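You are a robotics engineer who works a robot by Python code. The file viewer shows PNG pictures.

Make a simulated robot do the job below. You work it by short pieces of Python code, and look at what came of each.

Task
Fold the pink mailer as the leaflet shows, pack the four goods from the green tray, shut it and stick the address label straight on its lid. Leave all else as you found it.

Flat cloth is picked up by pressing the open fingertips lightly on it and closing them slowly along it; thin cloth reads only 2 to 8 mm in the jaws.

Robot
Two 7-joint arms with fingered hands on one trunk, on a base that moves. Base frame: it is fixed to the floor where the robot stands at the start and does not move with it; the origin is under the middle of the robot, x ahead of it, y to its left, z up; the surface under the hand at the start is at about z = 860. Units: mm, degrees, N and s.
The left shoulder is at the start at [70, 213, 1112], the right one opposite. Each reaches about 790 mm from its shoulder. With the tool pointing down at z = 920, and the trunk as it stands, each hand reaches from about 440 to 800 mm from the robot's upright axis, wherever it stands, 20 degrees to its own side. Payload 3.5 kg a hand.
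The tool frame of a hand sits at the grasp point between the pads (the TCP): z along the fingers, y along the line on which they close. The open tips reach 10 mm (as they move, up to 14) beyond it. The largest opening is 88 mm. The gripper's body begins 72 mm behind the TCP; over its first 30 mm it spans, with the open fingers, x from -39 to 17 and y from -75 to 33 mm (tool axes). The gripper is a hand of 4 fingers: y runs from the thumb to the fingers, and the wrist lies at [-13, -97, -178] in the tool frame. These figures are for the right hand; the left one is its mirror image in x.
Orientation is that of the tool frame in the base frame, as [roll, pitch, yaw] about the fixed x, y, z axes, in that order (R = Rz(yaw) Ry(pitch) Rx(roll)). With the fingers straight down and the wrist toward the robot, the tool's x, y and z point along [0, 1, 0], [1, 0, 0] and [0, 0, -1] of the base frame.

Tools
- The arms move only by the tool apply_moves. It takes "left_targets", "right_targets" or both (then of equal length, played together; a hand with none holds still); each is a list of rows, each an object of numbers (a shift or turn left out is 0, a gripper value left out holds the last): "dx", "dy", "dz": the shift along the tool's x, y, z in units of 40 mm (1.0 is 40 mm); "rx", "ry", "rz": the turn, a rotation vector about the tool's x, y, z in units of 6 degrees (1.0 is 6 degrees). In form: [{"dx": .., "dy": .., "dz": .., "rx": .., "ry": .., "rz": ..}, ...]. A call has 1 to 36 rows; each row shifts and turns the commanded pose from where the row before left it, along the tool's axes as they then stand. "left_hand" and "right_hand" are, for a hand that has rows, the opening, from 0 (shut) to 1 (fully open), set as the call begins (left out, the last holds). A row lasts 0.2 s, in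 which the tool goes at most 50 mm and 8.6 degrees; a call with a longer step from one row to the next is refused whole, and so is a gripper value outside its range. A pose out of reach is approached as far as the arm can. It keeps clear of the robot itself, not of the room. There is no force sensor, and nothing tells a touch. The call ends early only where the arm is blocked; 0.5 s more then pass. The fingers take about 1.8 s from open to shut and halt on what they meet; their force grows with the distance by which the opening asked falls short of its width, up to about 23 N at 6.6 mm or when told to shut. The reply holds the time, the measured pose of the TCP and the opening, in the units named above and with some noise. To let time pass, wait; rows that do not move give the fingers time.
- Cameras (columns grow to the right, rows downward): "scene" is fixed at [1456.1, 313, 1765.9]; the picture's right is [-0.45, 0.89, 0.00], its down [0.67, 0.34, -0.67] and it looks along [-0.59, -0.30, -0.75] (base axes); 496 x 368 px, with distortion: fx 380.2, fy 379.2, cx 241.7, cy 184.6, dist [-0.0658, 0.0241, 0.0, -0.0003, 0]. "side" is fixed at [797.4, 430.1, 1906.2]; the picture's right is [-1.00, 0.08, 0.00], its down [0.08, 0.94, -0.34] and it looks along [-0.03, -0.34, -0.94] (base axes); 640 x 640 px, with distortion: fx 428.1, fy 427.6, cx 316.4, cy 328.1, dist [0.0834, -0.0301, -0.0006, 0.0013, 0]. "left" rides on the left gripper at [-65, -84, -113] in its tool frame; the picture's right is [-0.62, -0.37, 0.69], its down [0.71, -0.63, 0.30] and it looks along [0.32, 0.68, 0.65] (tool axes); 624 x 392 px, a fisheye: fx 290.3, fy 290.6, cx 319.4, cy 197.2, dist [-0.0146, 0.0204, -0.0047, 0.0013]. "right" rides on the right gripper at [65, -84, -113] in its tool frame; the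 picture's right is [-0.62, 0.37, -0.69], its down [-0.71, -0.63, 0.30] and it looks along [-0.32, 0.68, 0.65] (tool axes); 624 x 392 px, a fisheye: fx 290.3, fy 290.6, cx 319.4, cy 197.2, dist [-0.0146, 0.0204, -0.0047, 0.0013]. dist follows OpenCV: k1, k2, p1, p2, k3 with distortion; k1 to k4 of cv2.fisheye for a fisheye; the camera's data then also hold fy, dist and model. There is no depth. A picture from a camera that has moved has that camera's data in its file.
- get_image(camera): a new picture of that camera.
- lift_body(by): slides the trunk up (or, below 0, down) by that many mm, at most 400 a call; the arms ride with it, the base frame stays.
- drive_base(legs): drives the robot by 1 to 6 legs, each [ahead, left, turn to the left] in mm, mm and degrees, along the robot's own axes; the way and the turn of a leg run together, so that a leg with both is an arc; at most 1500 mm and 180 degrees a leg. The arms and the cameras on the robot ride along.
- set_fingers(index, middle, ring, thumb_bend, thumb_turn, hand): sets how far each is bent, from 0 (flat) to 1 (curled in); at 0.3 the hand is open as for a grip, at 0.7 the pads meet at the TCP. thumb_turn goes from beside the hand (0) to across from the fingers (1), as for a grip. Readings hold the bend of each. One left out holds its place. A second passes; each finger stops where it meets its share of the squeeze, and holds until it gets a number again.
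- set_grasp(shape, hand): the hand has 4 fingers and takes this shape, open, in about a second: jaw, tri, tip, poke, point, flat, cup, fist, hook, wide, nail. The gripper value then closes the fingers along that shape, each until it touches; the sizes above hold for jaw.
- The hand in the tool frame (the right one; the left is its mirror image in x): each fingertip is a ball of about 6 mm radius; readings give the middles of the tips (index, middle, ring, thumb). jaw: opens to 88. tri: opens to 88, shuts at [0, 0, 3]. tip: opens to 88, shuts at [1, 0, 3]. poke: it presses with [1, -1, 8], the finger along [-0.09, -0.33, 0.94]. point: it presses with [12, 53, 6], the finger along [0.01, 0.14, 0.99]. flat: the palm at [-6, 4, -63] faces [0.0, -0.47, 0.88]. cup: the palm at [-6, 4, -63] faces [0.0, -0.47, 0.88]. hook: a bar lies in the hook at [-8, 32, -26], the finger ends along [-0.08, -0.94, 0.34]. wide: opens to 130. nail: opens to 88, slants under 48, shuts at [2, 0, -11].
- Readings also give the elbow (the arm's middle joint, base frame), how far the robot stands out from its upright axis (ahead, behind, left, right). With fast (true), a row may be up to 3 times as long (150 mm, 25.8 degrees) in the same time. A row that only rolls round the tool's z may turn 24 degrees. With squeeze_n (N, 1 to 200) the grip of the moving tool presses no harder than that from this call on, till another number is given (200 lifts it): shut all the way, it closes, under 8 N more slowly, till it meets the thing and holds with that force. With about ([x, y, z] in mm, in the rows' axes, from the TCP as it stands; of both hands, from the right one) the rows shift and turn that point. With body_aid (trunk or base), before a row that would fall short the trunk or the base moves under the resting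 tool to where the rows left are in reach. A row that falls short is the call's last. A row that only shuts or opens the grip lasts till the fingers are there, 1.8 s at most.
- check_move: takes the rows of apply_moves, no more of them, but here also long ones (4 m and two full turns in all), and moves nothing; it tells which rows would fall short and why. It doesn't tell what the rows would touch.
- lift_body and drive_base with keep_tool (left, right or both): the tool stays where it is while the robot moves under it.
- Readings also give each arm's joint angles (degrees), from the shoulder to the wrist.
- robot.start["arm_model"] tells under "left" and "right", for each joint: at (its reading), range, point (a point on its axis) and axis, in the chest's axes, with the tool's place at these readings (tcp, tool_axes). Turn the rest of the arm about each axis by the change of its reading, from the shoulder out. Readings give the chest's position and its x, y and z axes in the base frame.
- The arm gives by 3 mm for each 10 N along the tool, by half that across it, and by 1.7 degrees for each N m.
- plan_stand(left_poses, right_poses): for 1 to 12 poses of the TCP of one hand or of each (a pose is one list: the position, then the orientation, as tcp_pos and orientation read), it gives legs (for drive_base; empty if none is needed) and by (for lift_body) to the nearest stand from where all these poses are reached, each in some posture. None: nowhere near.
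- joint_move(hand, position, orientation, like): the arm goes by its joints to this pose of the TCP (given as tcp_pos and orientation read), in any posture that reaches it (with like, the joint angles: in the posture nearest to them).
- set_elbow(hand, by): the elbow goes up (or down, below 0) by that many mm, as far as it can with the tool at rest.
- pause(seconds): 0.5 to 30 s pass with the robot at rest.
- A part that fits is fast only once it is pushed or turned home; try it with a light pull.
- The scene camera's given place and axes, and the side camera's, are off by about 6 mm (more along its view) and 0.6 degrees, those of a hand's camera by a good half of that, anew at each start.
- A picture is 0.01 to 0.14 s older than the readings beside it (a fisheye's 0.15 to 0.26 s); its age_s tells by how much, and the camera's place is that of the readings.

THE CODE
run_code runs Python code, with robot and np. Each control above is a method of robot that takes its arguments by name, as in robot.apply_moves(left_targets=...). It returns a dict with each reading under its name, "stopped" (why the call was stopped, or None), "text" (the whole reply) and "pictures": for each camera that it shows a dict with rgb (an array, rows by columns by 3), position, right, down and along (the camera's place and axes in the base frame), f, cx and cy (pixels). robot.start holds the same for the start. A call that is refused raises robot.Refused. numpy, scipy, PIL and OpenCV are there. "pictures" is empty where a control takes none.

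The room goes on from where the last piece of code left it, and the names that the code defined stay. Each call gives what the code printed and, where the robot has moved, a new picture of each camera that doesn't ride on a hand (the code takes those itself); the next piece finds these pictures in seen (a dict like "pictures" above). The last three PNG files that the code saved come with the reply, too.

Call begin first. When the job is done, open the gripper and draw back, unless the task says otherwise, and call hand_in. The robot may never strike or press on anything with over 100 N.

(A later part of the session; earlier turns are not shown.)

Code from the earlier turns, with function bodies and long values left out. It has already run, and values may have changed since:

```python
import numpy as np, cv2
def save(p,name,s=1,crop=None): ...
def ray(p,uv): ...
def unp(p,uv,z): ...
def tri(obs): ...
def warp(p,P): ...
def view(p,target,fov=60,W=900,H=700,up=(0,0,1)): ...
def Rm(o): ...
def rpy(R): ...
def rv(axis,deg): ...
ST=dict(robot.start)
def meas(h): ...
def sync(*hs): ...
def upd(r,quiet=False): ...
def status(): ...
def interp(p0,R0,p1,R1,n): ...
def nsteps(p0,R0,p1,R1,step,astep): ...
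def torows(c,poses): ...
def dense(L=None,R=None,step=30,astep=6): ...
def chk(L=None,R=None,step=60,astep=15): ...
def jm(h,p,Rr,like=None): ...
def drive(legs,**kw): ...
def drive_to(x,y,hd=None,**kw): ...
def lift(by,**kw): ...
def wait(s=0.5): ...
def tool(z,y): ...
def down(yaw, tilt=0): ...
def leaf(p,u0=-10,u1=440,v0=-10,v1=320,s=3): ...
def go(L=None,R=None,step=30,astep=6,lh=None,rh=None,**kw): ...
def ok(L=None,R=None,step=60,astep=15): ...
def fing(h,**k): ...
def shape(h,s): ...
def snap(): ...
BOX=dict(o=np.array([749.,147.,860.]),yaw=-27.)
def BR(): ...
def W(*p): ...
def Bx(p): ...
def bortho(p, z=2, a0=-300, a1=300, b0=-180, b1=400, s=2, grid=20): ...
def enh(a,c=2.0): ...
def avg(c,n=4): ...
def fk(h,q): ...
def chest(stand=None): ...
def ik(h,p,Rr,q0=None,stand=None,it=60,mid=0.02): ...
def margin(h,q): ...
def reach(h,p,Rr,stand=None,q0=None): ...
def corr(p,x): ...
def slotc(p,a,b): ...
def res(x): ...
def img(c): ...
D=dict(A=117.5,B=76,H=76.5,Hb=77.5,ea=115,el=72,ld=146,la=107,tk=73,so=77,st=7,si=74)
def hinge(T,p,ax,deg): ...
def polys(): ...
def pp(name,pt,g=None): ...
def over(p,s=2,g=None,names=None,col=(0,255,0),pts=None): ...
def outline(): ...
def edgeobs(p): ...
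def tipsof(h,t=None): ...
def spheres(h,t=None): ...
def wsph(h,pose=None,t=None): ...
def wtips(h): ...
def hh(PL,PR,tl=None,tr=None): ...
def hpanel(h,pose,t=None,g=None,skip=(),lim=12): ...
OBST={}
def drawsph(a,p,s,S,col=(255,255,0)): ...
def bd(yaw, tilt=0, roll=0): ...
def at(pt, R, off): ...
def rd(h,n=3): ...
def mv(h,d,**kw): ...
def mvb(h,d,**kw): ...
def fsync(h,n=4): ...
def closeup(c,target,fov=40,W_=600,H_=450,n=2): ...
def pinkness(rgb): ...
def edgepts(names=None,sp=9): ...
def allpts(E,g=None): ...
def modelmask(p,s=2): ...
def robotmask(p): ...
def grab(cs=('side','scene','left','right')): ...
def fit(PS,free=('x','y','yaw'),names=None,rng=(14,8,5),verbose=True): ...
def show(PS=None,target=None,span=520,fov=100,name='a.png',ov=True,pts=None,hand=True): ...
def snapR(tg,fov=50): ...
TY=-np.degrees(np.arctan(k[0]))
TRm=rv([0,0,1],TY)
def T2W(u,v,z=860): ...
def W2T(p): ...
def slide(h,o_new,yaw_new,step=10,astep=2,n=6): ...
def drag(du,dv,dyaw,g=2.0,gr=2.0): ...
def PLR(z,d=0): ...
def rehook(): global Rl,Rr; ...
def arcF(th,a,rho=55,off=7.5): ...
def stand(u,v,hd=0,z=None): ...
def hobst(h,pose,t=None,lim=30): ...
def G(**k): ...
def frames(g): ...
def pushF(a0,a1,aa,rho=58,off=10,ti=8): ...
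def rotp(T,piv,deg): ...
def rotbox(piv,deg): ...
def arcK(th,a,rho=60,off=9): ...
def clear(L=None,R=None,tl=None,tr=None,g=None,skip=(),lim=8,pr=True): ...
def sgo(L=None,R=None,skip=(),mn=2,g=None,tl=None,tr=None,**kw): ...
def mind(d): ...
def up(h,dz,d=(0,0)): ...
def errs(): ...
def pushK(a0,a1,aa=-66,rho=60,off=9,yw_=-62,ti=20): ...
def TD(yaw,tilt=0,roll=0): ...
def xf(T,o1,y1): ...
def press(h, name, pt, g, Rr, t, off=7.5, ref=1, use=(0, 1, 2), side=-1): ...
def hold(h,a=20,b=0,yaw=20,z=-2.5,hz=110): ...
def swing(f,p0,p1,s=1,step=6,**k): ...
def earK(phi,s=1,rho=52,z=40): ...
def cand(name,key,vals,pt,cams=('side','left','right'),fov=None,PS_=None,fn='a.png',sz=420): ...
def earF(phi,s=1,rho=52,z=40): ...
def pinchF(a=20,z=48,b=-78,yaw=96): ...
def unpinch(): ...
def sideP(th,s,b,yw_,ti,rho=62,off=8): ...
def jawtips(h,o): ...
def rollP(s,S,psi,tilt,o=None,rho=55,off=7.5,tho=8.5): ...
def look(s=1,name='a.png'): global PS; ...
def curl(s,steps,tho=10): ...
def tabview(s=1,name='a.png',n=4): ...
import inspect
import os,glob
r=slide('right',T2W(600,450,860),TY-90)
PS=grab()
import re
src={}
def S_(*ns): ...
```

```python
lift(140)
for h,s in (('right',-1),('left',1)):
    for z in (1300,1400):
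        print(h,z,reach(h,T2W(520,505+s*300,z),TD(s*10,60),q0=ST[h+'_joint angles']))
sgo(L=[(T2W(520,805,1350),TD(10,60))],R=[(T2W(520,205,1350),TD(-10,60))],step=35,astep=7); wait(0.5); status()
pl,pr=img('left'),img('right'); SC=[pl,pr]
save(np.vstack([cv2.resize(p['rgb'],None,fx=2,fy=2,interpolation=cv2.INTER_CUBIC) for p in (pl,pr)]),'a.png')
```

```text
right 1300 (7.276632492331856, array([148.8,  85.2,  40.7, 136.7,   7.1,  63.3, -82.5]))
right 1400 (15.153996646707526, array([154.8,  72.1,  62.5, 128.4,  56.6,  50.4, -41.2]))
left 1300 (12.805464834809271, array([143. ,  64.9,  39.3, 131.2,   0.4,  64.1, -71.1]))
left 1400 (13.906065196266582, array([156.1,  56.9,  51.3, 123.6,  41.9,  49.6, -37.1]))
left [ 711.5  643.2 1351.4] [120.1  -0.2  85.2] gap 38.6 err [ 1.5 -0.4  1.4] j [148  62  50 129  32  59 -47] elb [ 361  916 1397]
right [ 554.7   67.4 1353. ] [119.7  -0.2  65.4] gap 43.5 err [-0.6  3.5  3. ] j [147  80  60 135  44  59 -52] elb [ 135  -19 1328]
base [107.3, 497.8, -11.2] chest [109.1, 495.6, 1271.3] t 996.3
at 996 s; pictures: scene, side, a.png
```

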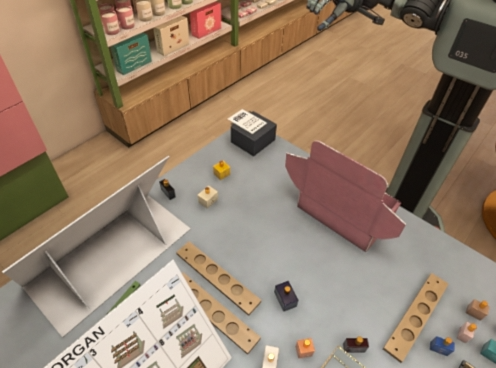

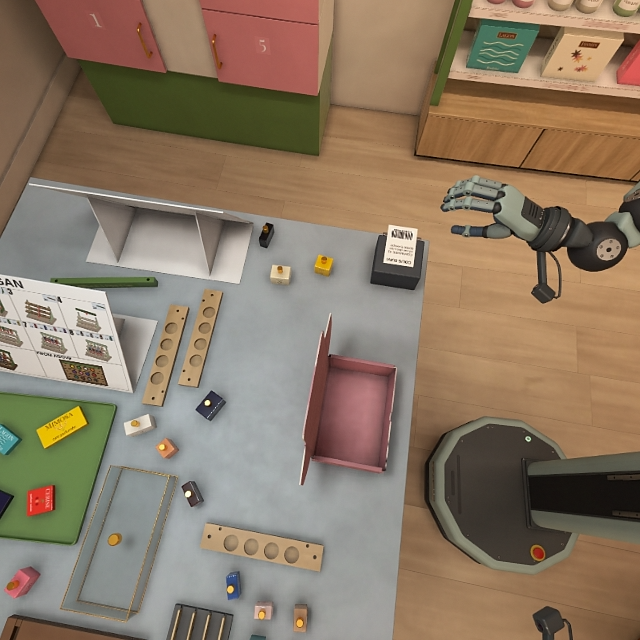

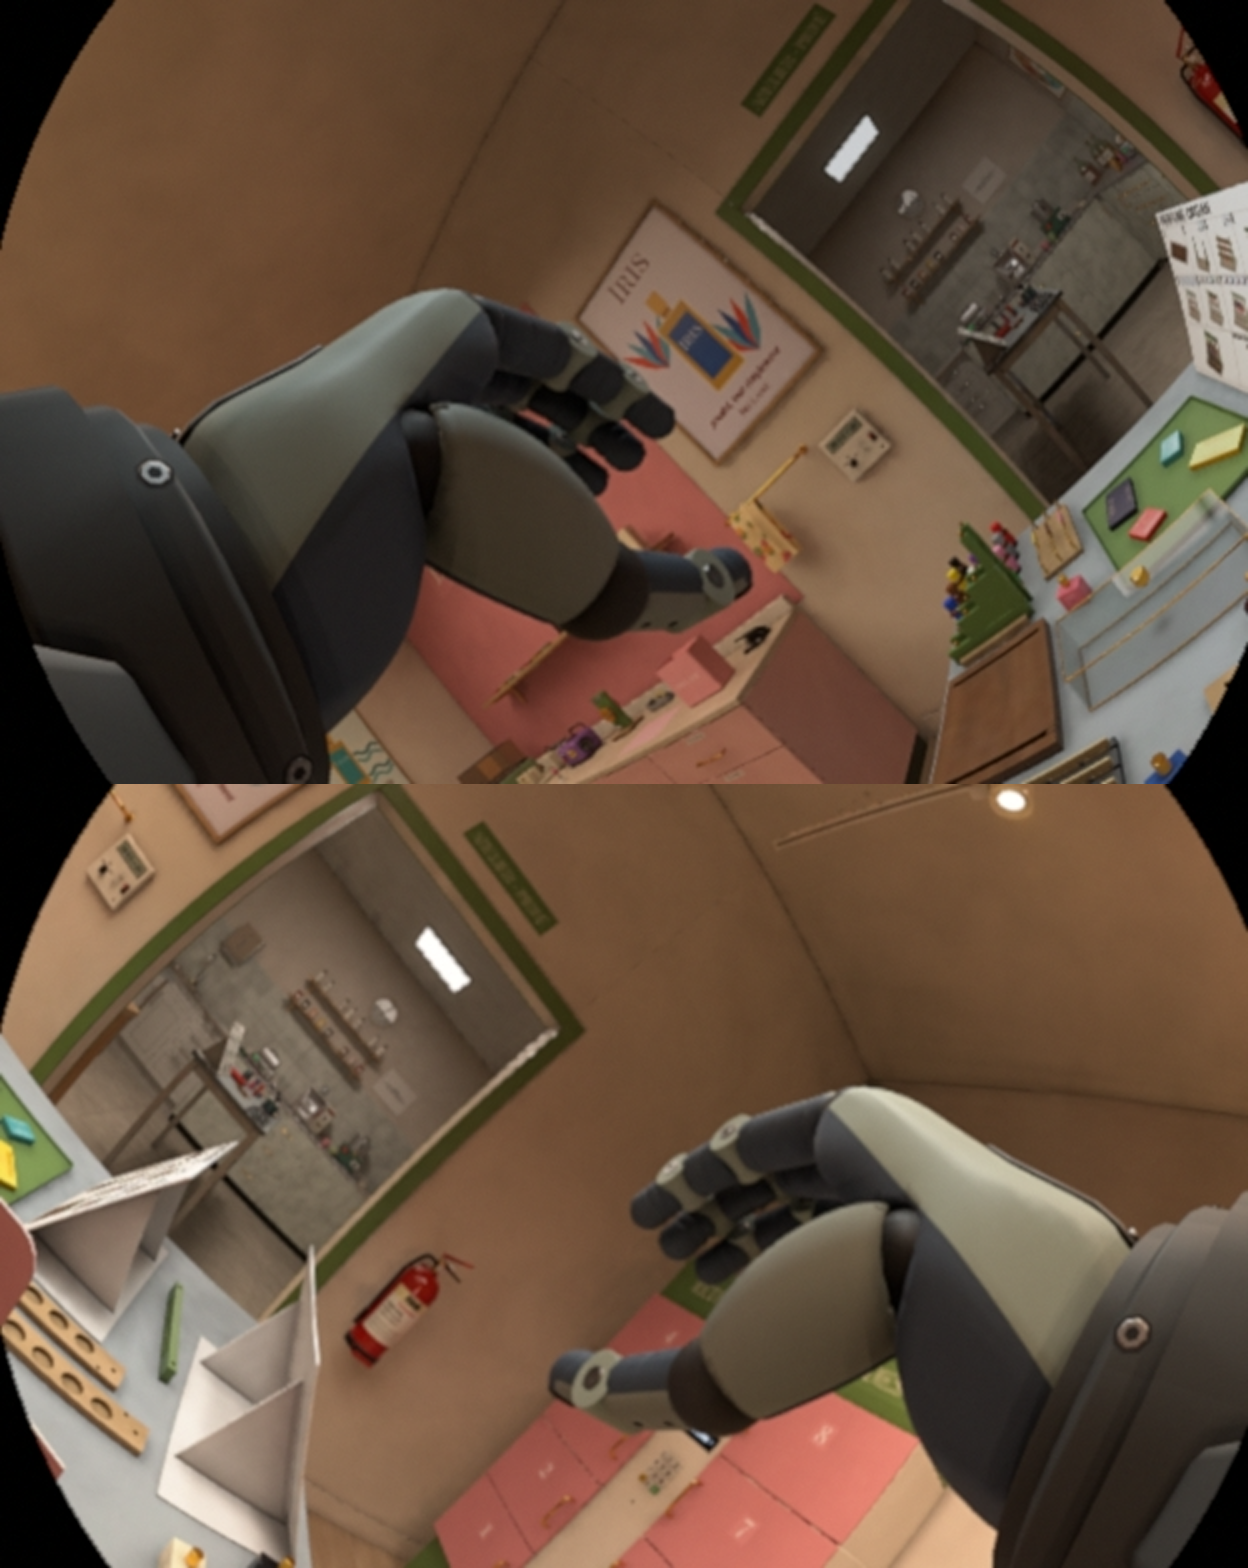

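```python
sgo(L=[(T2W(600,860,1330),TD(15,30))],R=[(T2W(600,150,1330),TD(-15,30))],step=35,astep=7); wait(0.7); status()
pl,pr=avg('left') if False else img('left'),img('right'); SC+=[pl,pr]
v1=view(pl,T2W(1500,800,700),85,1200,700); v2=view(pr,T2W(1900,-100,600),85,1200,700)
save(np.vstack([v1['rgb'],v2['rgb']]),'a.png')
```

```text
left [ 801.7  676.2 1330.9] [150.1  -0.1  90.4] gap 38.6 err [0.2 0.1 0.9] j [144  44  53  90  52  17 -38] elb [ 401  846 1447]
right [ 618.    -7.2 1332.7] [149.6  -0.3  59.9] gap 43.5 err [-0.4  2.6  2.7] j [145  58  60  96  62  24 -43] elb [ 198   22 1410]
base [107.3, 497.8, -11.2] chest [110.4, 494.1, 1270.8] t 998.5
at 999 s; pictures: scene, side, a.png
```

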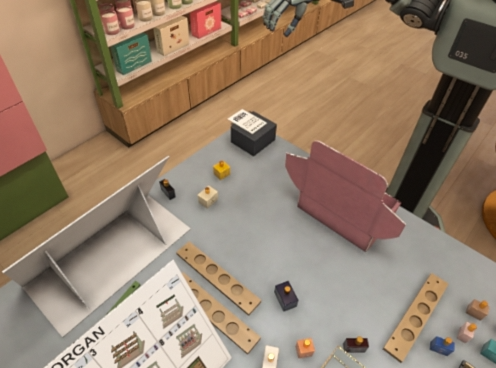

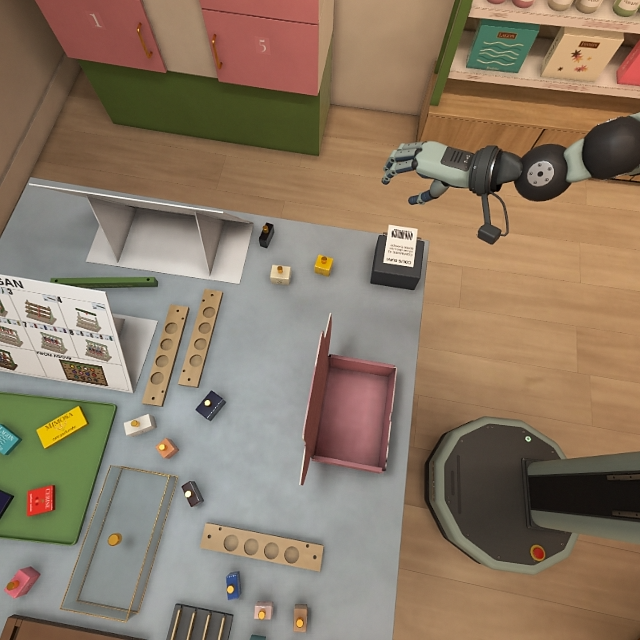

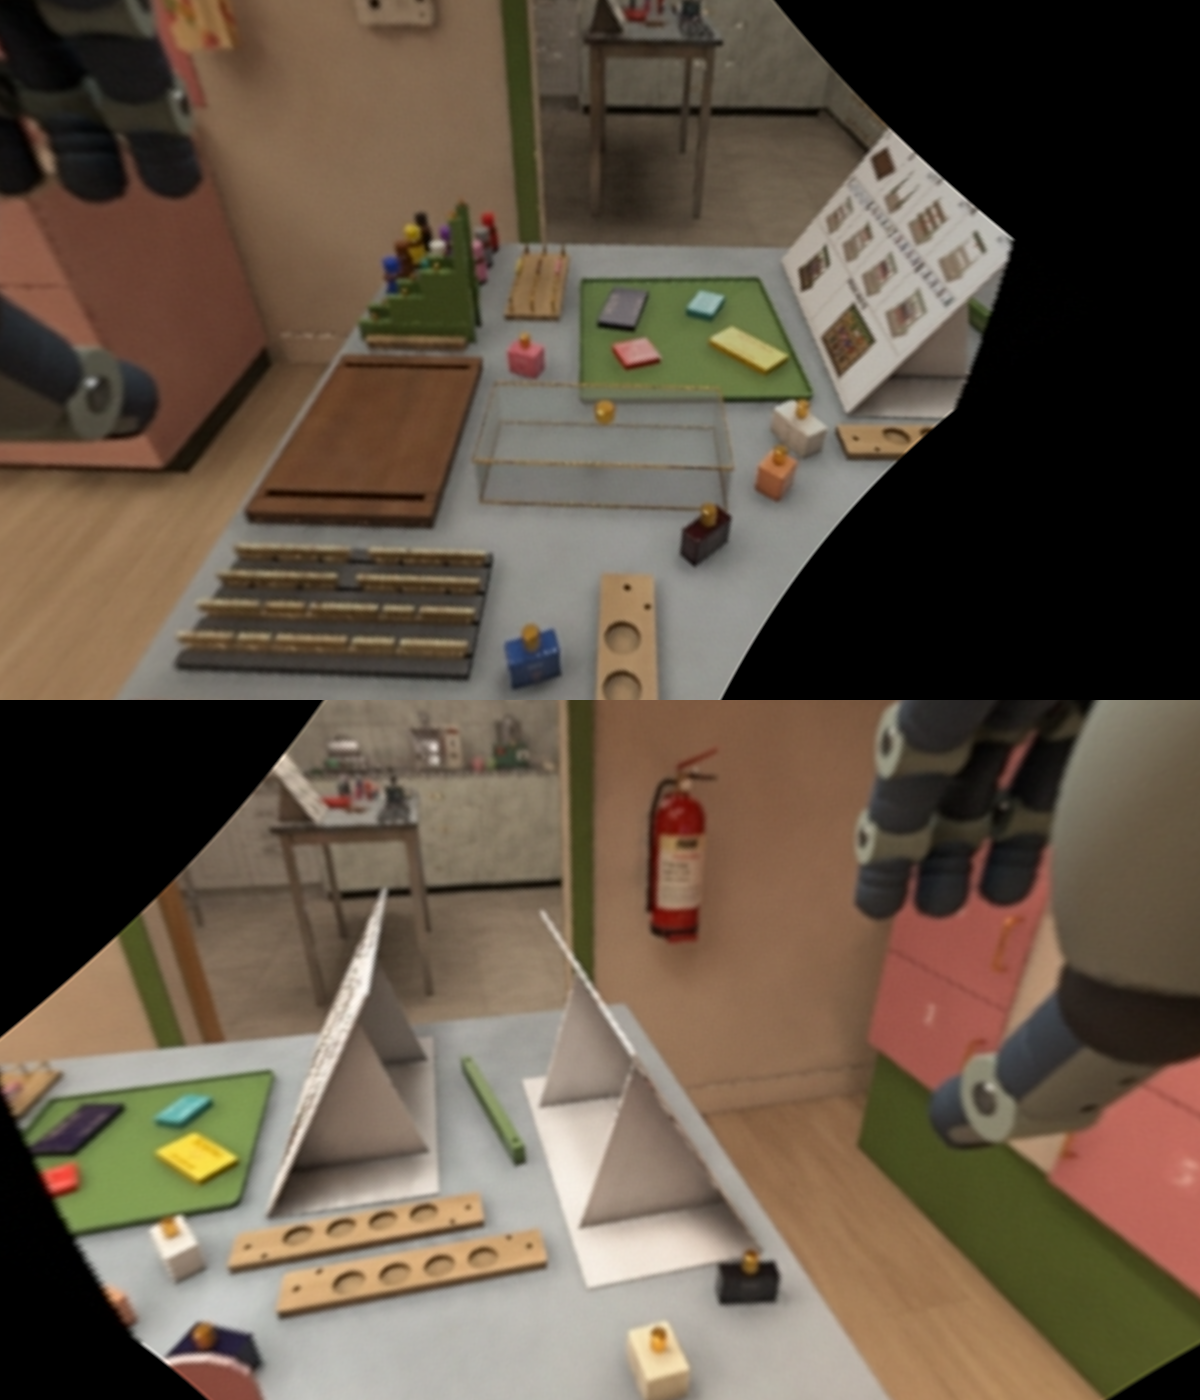

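```python
def tortho(p,z,u0,u1,v0,v1,s=0.25,grid=250):
    us=u1-np.arange(int((u1-u0)*s))/s; vs=v1-np.arange(int((v1-v0)*s))/s
    U,V=np.meshgrid(us,vs,indexing='ij'); P=np.stack([U,V,np.zeros_like(U)],-1)@TRm.T+[0,0,z]
    a=warp(p,P).copy()
    if grid:
        for u in np.arange(np.ceil(u0/grid)*grid,u1,grid):
            r=int((u1-u)*s); cv2.putText(a,str(int(u)),(2,r),0,0.45,(0,0,255),1)
            for v in np.arange(np.ceil(v0/grid)*grid,v1,grid): cv2.drawMarker(a,(int((v1-v)*s),r),(0,0,255),cv2.MARKER_CROSS,7,1)
        for v in np.arange(np.ceil(v0/grid)*grid,v1,grid): cv2.putText(a,str(int(v)),(int((v1-v)*s),12),0,0.4,(0,0,255),1)
    return a
ps=img('side')
save(np.hstack([tortho(ps,0,-500,3000,-1500,1000,0.26),tortho(pr,0,-500,3000,-1500,1000,0.26)]),'a.png')
save(tortho(pl,0,0,3500,0,3000,0.26),'b.png')
# fire extinguisher, door posts
X=tri([(SC[1],(175,277)),(v2,(675,238))]); print(W2T(X[0]),X[1])
for uv in ((585,200),(585,280)): 
    d=ray(v2,uv); o=v2['position']; dt=TRm.T@d; ot=W2T(o); print('post at u=2400',ot+dt*(2400-ot[0])/dt[0])
for uv in ((520,100),(535,240)): 
    d=ray(v1,uv); o=v1['position']; dt=TRm.T@d; ot=W2T(o); print('post at u=2400',ot+dt*(2400-ot[0])/dt[0])
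for uv in ((675,238),(680,60)): 
    d=ray(v2,uv); o=v2['position']; dt=TRm.T@d; ot=W2T(o); print('ext at u=2320',ot+dt*(2320-ot[0])/dt[0])
```

```text
[1539.6 -125.4 1000. ] [22.409785621641557, 22.409785621641415]
post at u=2400 [2400.  -177.7  842.8]
post at u=2400 [2400.  -174.8  583.6]
post at u=2400 [2400.  1054.4  932.3]
post at u=2400 [2400.  1036.   505.6]
ext at u=2320 [2320.  -442.9  728.1]
ext at u=2320 [2320.  -428.2 1231.9]
at 999 s; pictures: a.png, b.png
```

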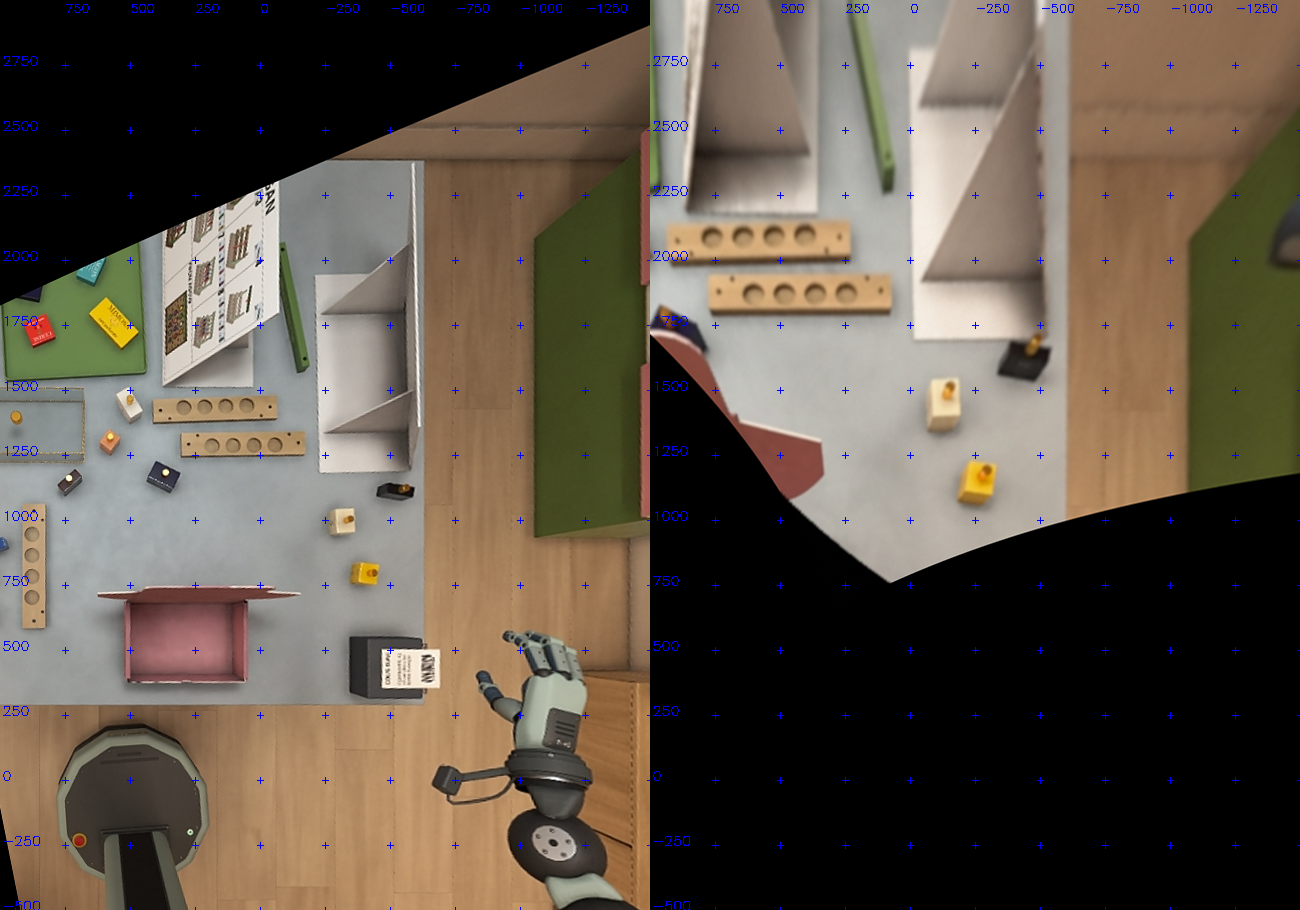

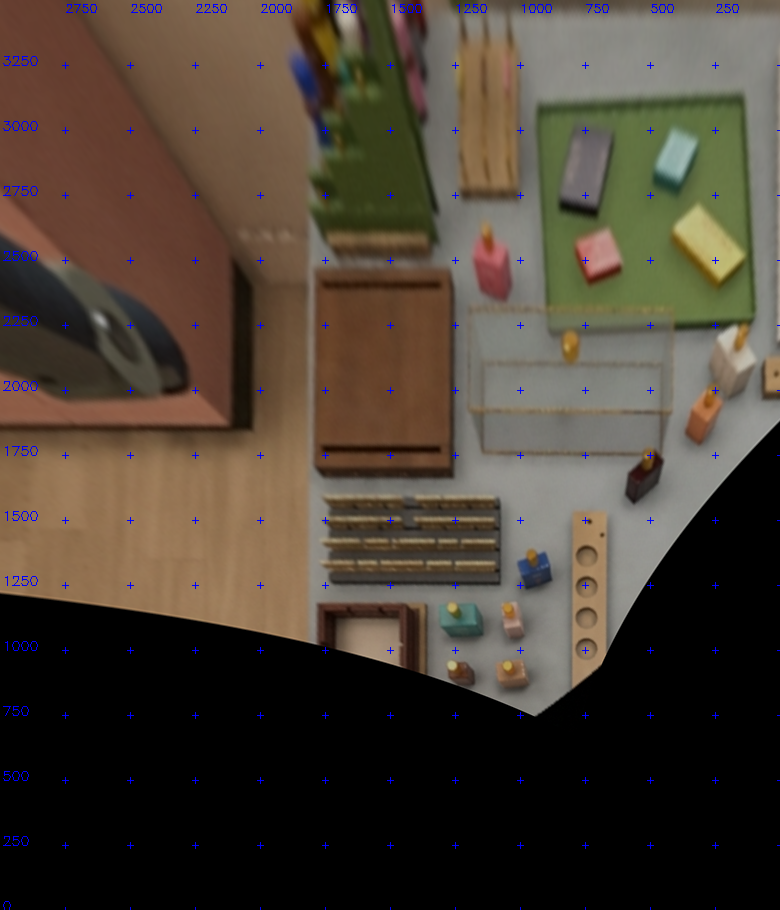

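```python
b=T2W(-60,800); drive_to(b[0],b[1],TY+55); wait(0.7); status()
pl,pr=img('left'),img('right'); SC+=[pl,pr]
save(np.hstack([tortho(pl,0,-1000,2500,500,3000,0.26),tortho(pr,0,-1000,2500,500,3000,0.26)]),'a.png')
save(np.vstack([view(pr,T2W(600,2000,400),100,1200,600)['rgb'],view(pl,T2W(700,2000,400),100,1200,600)['rgb']]),'b.png')
```

```text
base [148.8, 787.7, 40.3]
left [ 438.  1445.  1331.3] [150.2  -0.1 141.7] gap 38.6 err [-0.2  0.3 -0.2] j [144  44  53  90  51  17 -38] elb [  55 1234 1446]
right [ 859.4  874.  1333.5] [149.7  -0.2 111.4] gap 43.5 err [-0.3  0.1  0.1] j [145  58  60  96  62  24 -43] elb [ 580  564 1408]
base [148.8, 787.7, 40.3] chest [150.5, 789.5, 1271.9] t 1003.8
at 1004 s; pictures: scene, side, a.png, b.png
```

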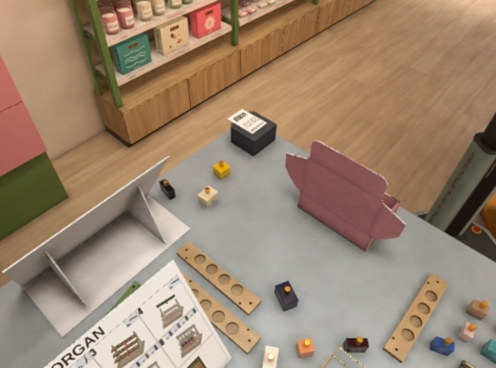

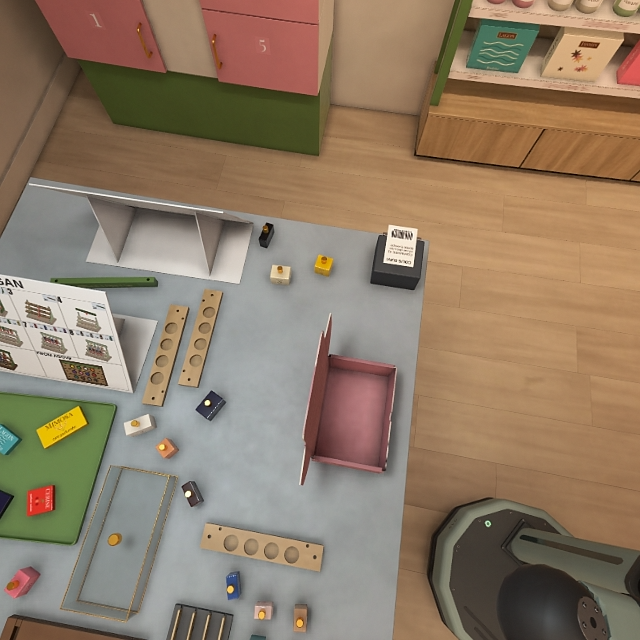

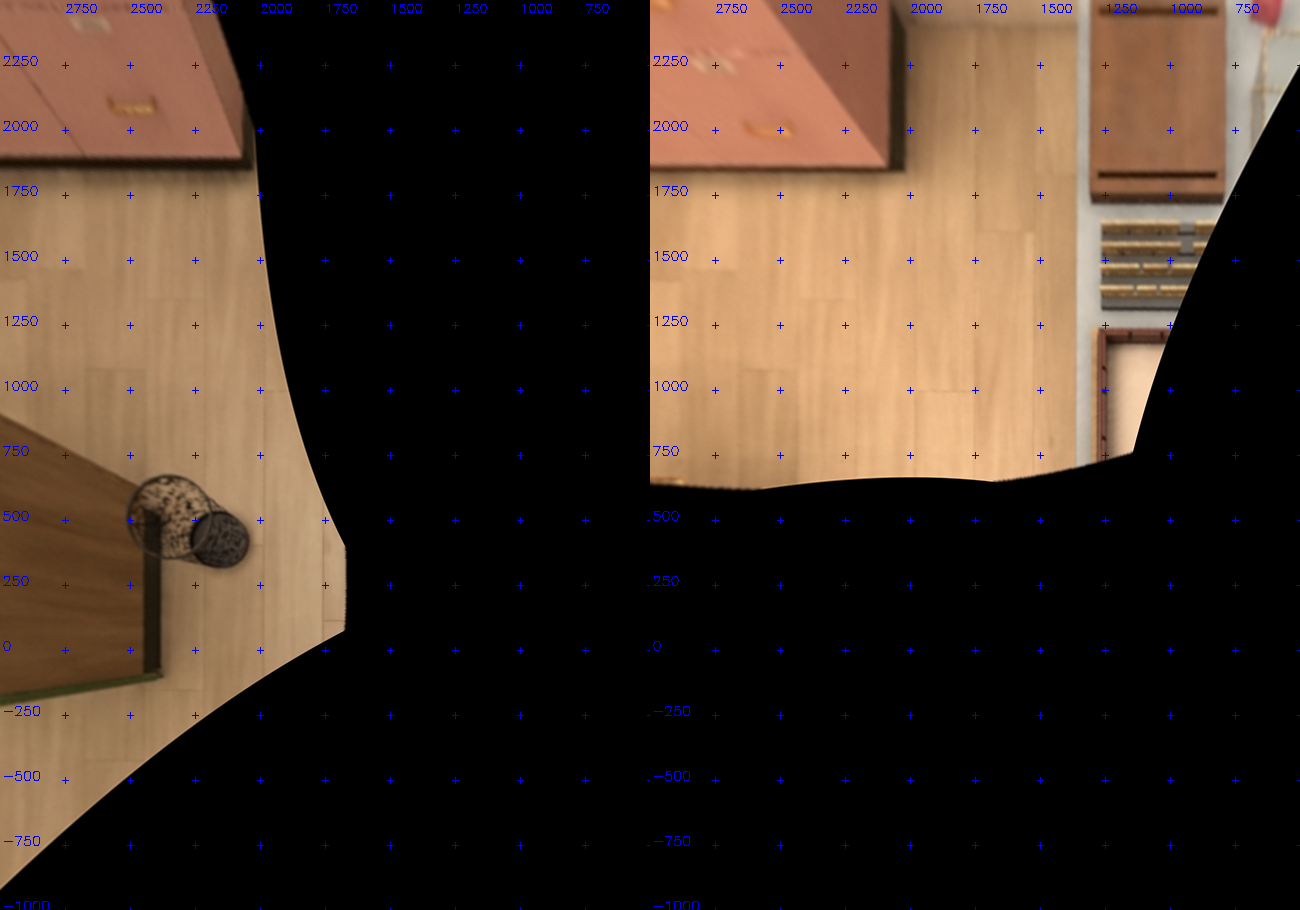

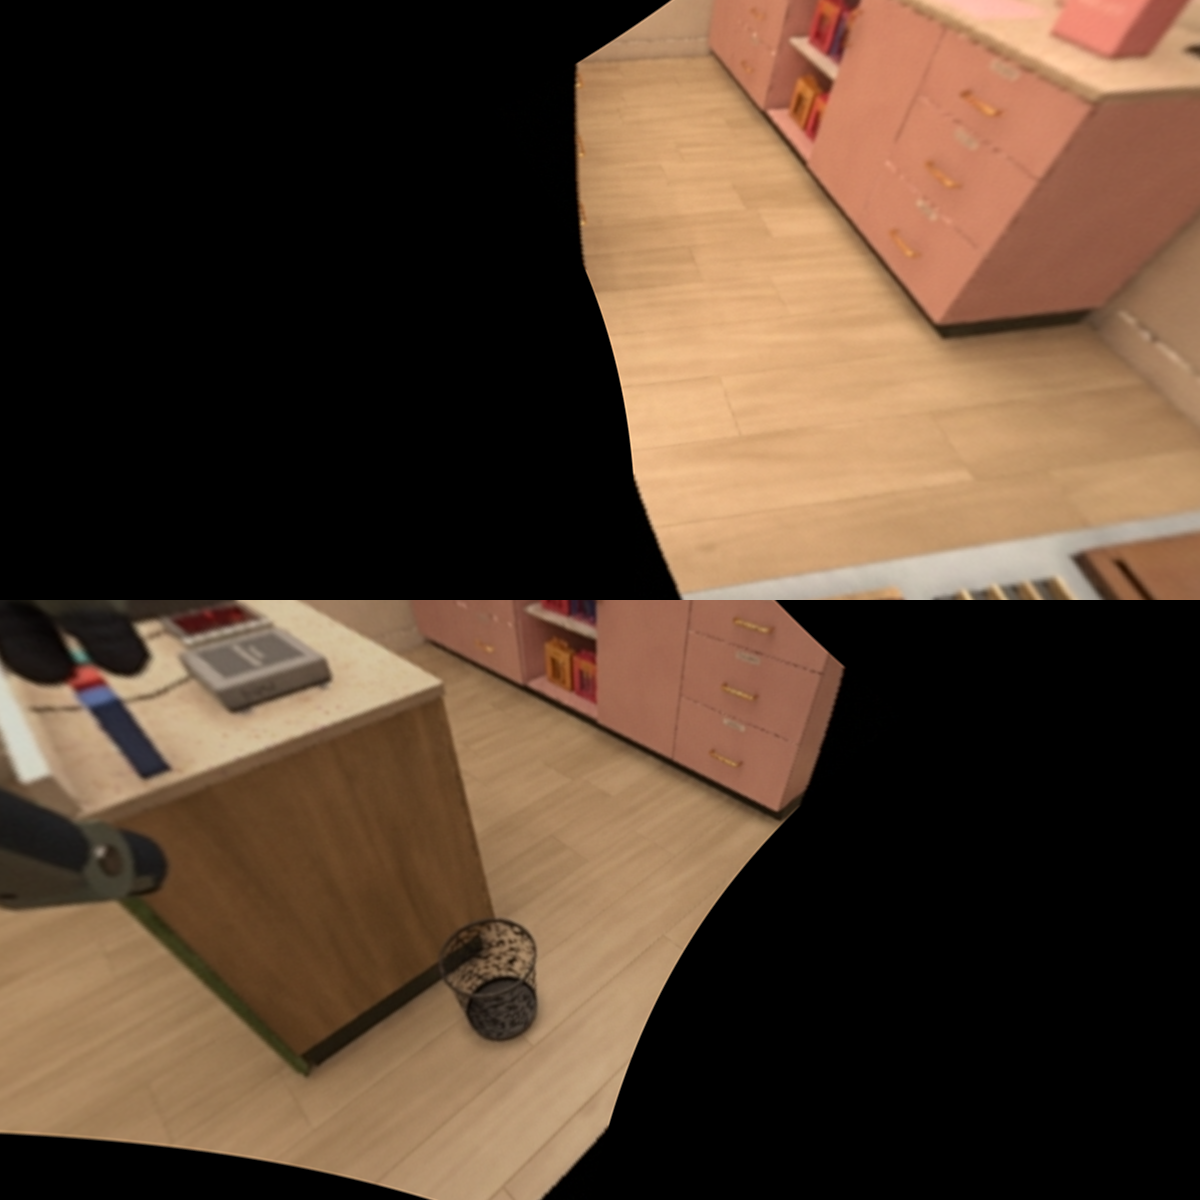

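```python
def dto(u,v,hd=None,**kw):
    b=T2W(u,v); drive_to(b[0],b[1],None if hd is None else TY+hd,**kw); q=ST['robot x, y, heading']; print('  table uv',W2T([q[0],q[1],0])[:2],round(q[2]-TY,1),ST['stopped'])
dto(20,800,0); dto(20,1580); dto(1100,1580,-90); wait(0.7); status()
pl,pr=img('left'),img('right'); SC+=[pl,pr]
save(np.vstack([view(p,T2W(1300,700,860),75,1200,650)['rgb'] for p in (pl,pr)]),'a.png')
```

```text
base [223.1, 767.8, -14.9]
  table uv [ 17.5 799.4] 0.0 None
base [426.8, 1516.9, -15.0]
  table uv [  21.1 1575.7] -0.1 None
base [1481.8, 1242.3, -104.2]
  table uv [1111.2 1582.5] -89.3 None
left [1623.3  537.5 1331.6] [150.1  -0.1  -2.8] gap 38.6 err [ 0.9 -0.2  0.7] j [144  44  53  90  51  17 -38] elb [1815  930 1447]
right [ 951.4  758.5 1332.5] [149.7  -0.2 -33.3] gap 43.5 err [1.2 0.2 0.7] j [145  58  60  96  62  24 -43] elb [1002 1175 1409]
base [1481.8, 1242.3, -104.1] chest [1480.4, 1239.1, 1273.1] t 1023.6
at 1024 s; pictures: scene, side, a.png
```

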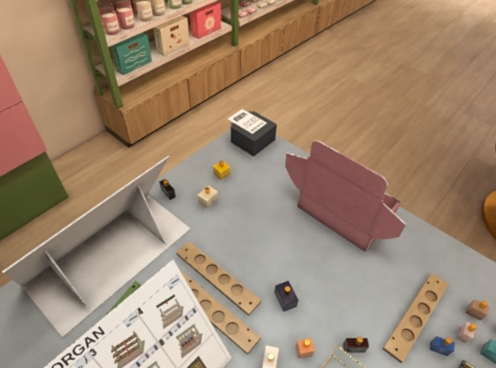

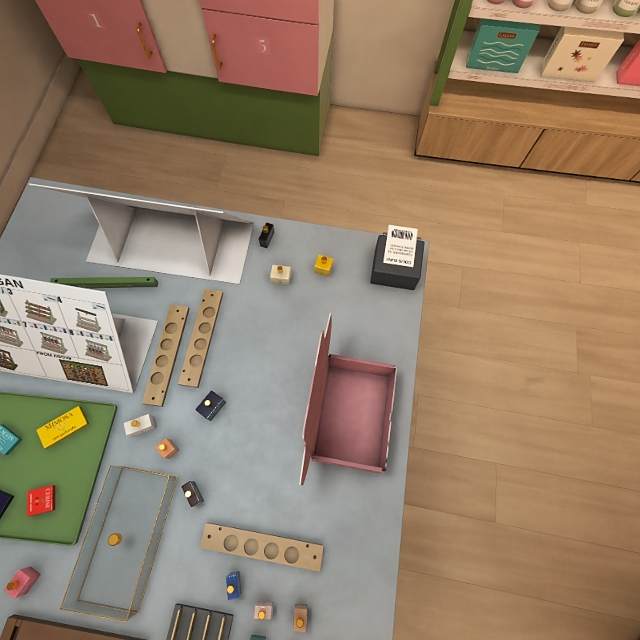

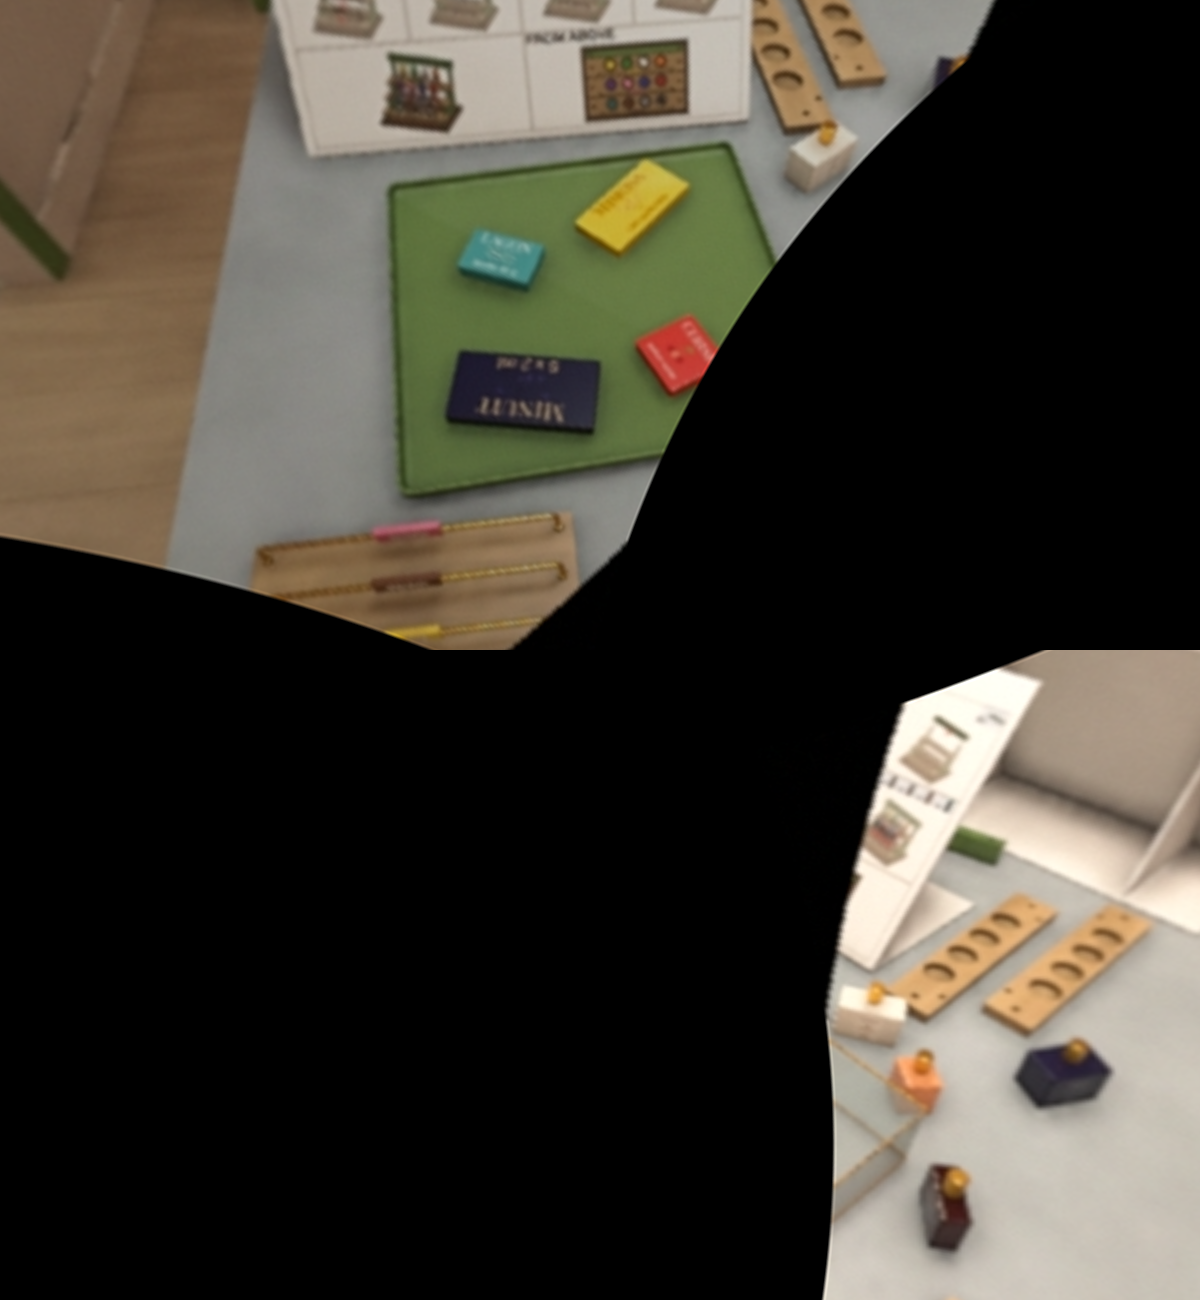

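```python
TV=[pl]
sgo(L=[(T2W(1430,1000,1250),TD(-90,0))],R=[(T2W(1050,1000,1250),TD(-90,0))],step=30); wait(0.7)
pl,pr=img('left'),img('right'); TV+=[pl,pr]
save(np.hstack([tortho(p,860,900,1700,400,1400,0.68,100) for p in (pl,pr)]),'a.png')
save(np.vstack([cv2.resize(p['rgb'],None,fx=1.8,fy=1.8,interpolation=cv2.INTER_CUBIC) for p in (pl,pr)]),'b.png'); status()
```

```text
left [1641.2  597.6 1250.6] [-179.9    0.4  -14.8] gap 38.6 err [1.6 0.3 0.6] j [142  43  50  83  61 -15 -50] elb [1810  923 1445]
right [1271.9  696.  1248.7] [180.    0.1 -15.1] gap 43.5 err [-0.5  0.7 -1.3] j [135  12  64  81  68 -11 -20] elb [1167 1027 1471]
base [1481.9, 1242.3, -104.1] chest [1482.6, 1237.4, 1270.8] t 1028.0
at 1028 s; pictures: scene, side, a.png, b.png
```

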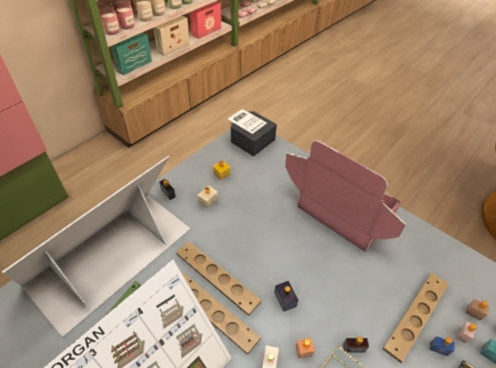

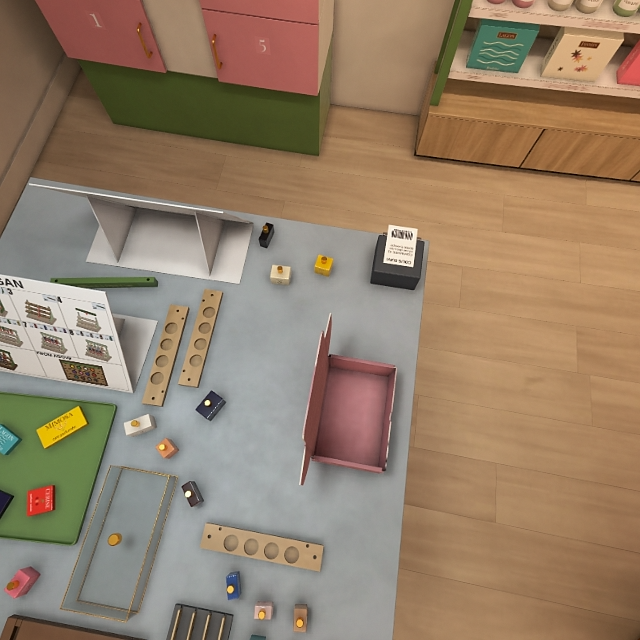

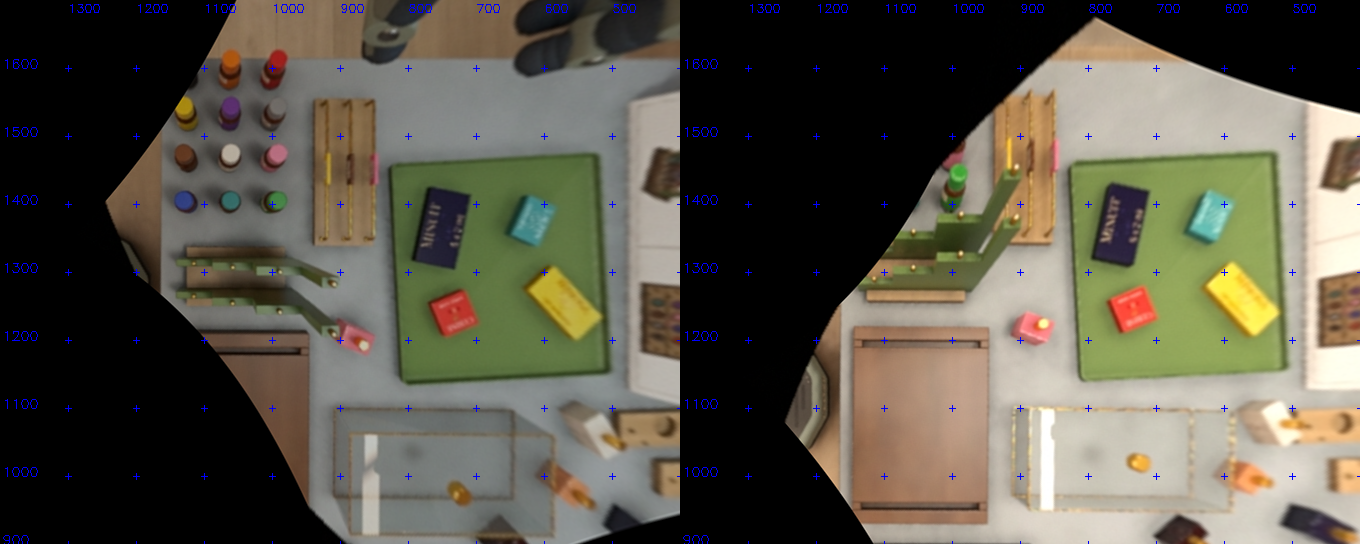

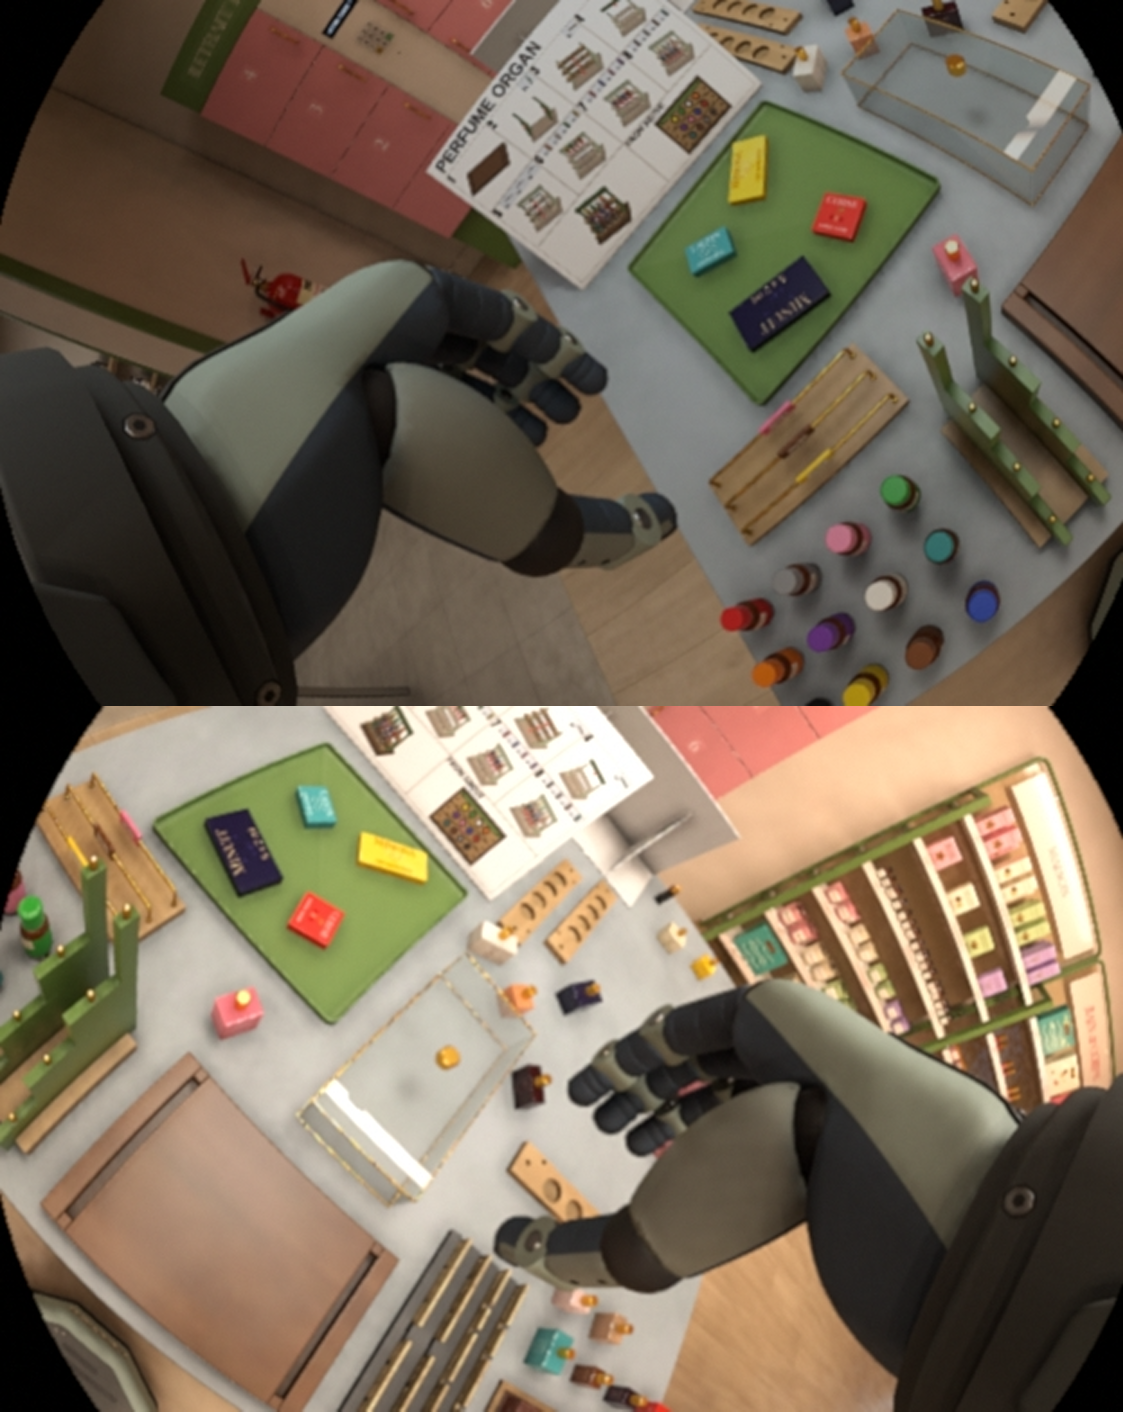

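```python
for a,b in (((975,284),(128,911-706)),((927,339),(93,861-706)),((951,249),(242,998-706)),((897,492),(33,905-706))):
    X,e=tri([(pl,(np.array(a)+.5)/1.8-.5),(pr,(np.array(b)+.5)/1.8-.5)]); print(W2T(X),np.round(e,1))
GO={'navy':(1365,750),'teal':(1378,620),'yellow':(1258,575),'red':(1243,735)}
ps=img('side')
from scipy.optimize import minimize
rows=[]
for n,(u,v) in GO.items():
    best=[]
    for z in np.arange(862,895,1.0):
        A=[cv2.GaussianBlur(tortho(p,z,u-70,u+70,v-70,v+70,1,0).astype(np.float32),(0,0),1) for p in (pl,pr,TV[0])]
        A=[a/(a.sum(-1,keepdims=True)+30) for a in A]; A=[(a-a.mean((0,1)))/a.std() for a in A]
        best.append((np.mean((A[0]-A[1])**2),z))
    z=min(best)[1]; print(n,z,min(best))
    rows.append(np.hstack([tortho(p,z,u-70,u+70,v-70,v+70,2.2,0) for p in (pl,pr,TV[0],ps)]))
save(np.vstack(rows),'a.png')
```

```text
[1273.2  979.2 1059. ] [0.5 0.5]
[1318.7  979.  1059.1] [0. 0.]
[1213.5  890.2  912.2] [0.5 0.5]
[1400.2 1004.1  928.7] [3.8 3.8]
navy 871.0 (np.float32(0.04264659), np.float64(871.0))
teal 870.0 (np.float32(0.019536175), np.float64(870.0))
yellow 863.0 (np.float32(0.031204406), np.float64(863.0))
red 870.0 (np.float32(0.02749974), np.float64(870.0))
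at 1028 s; pictures: a.png
```

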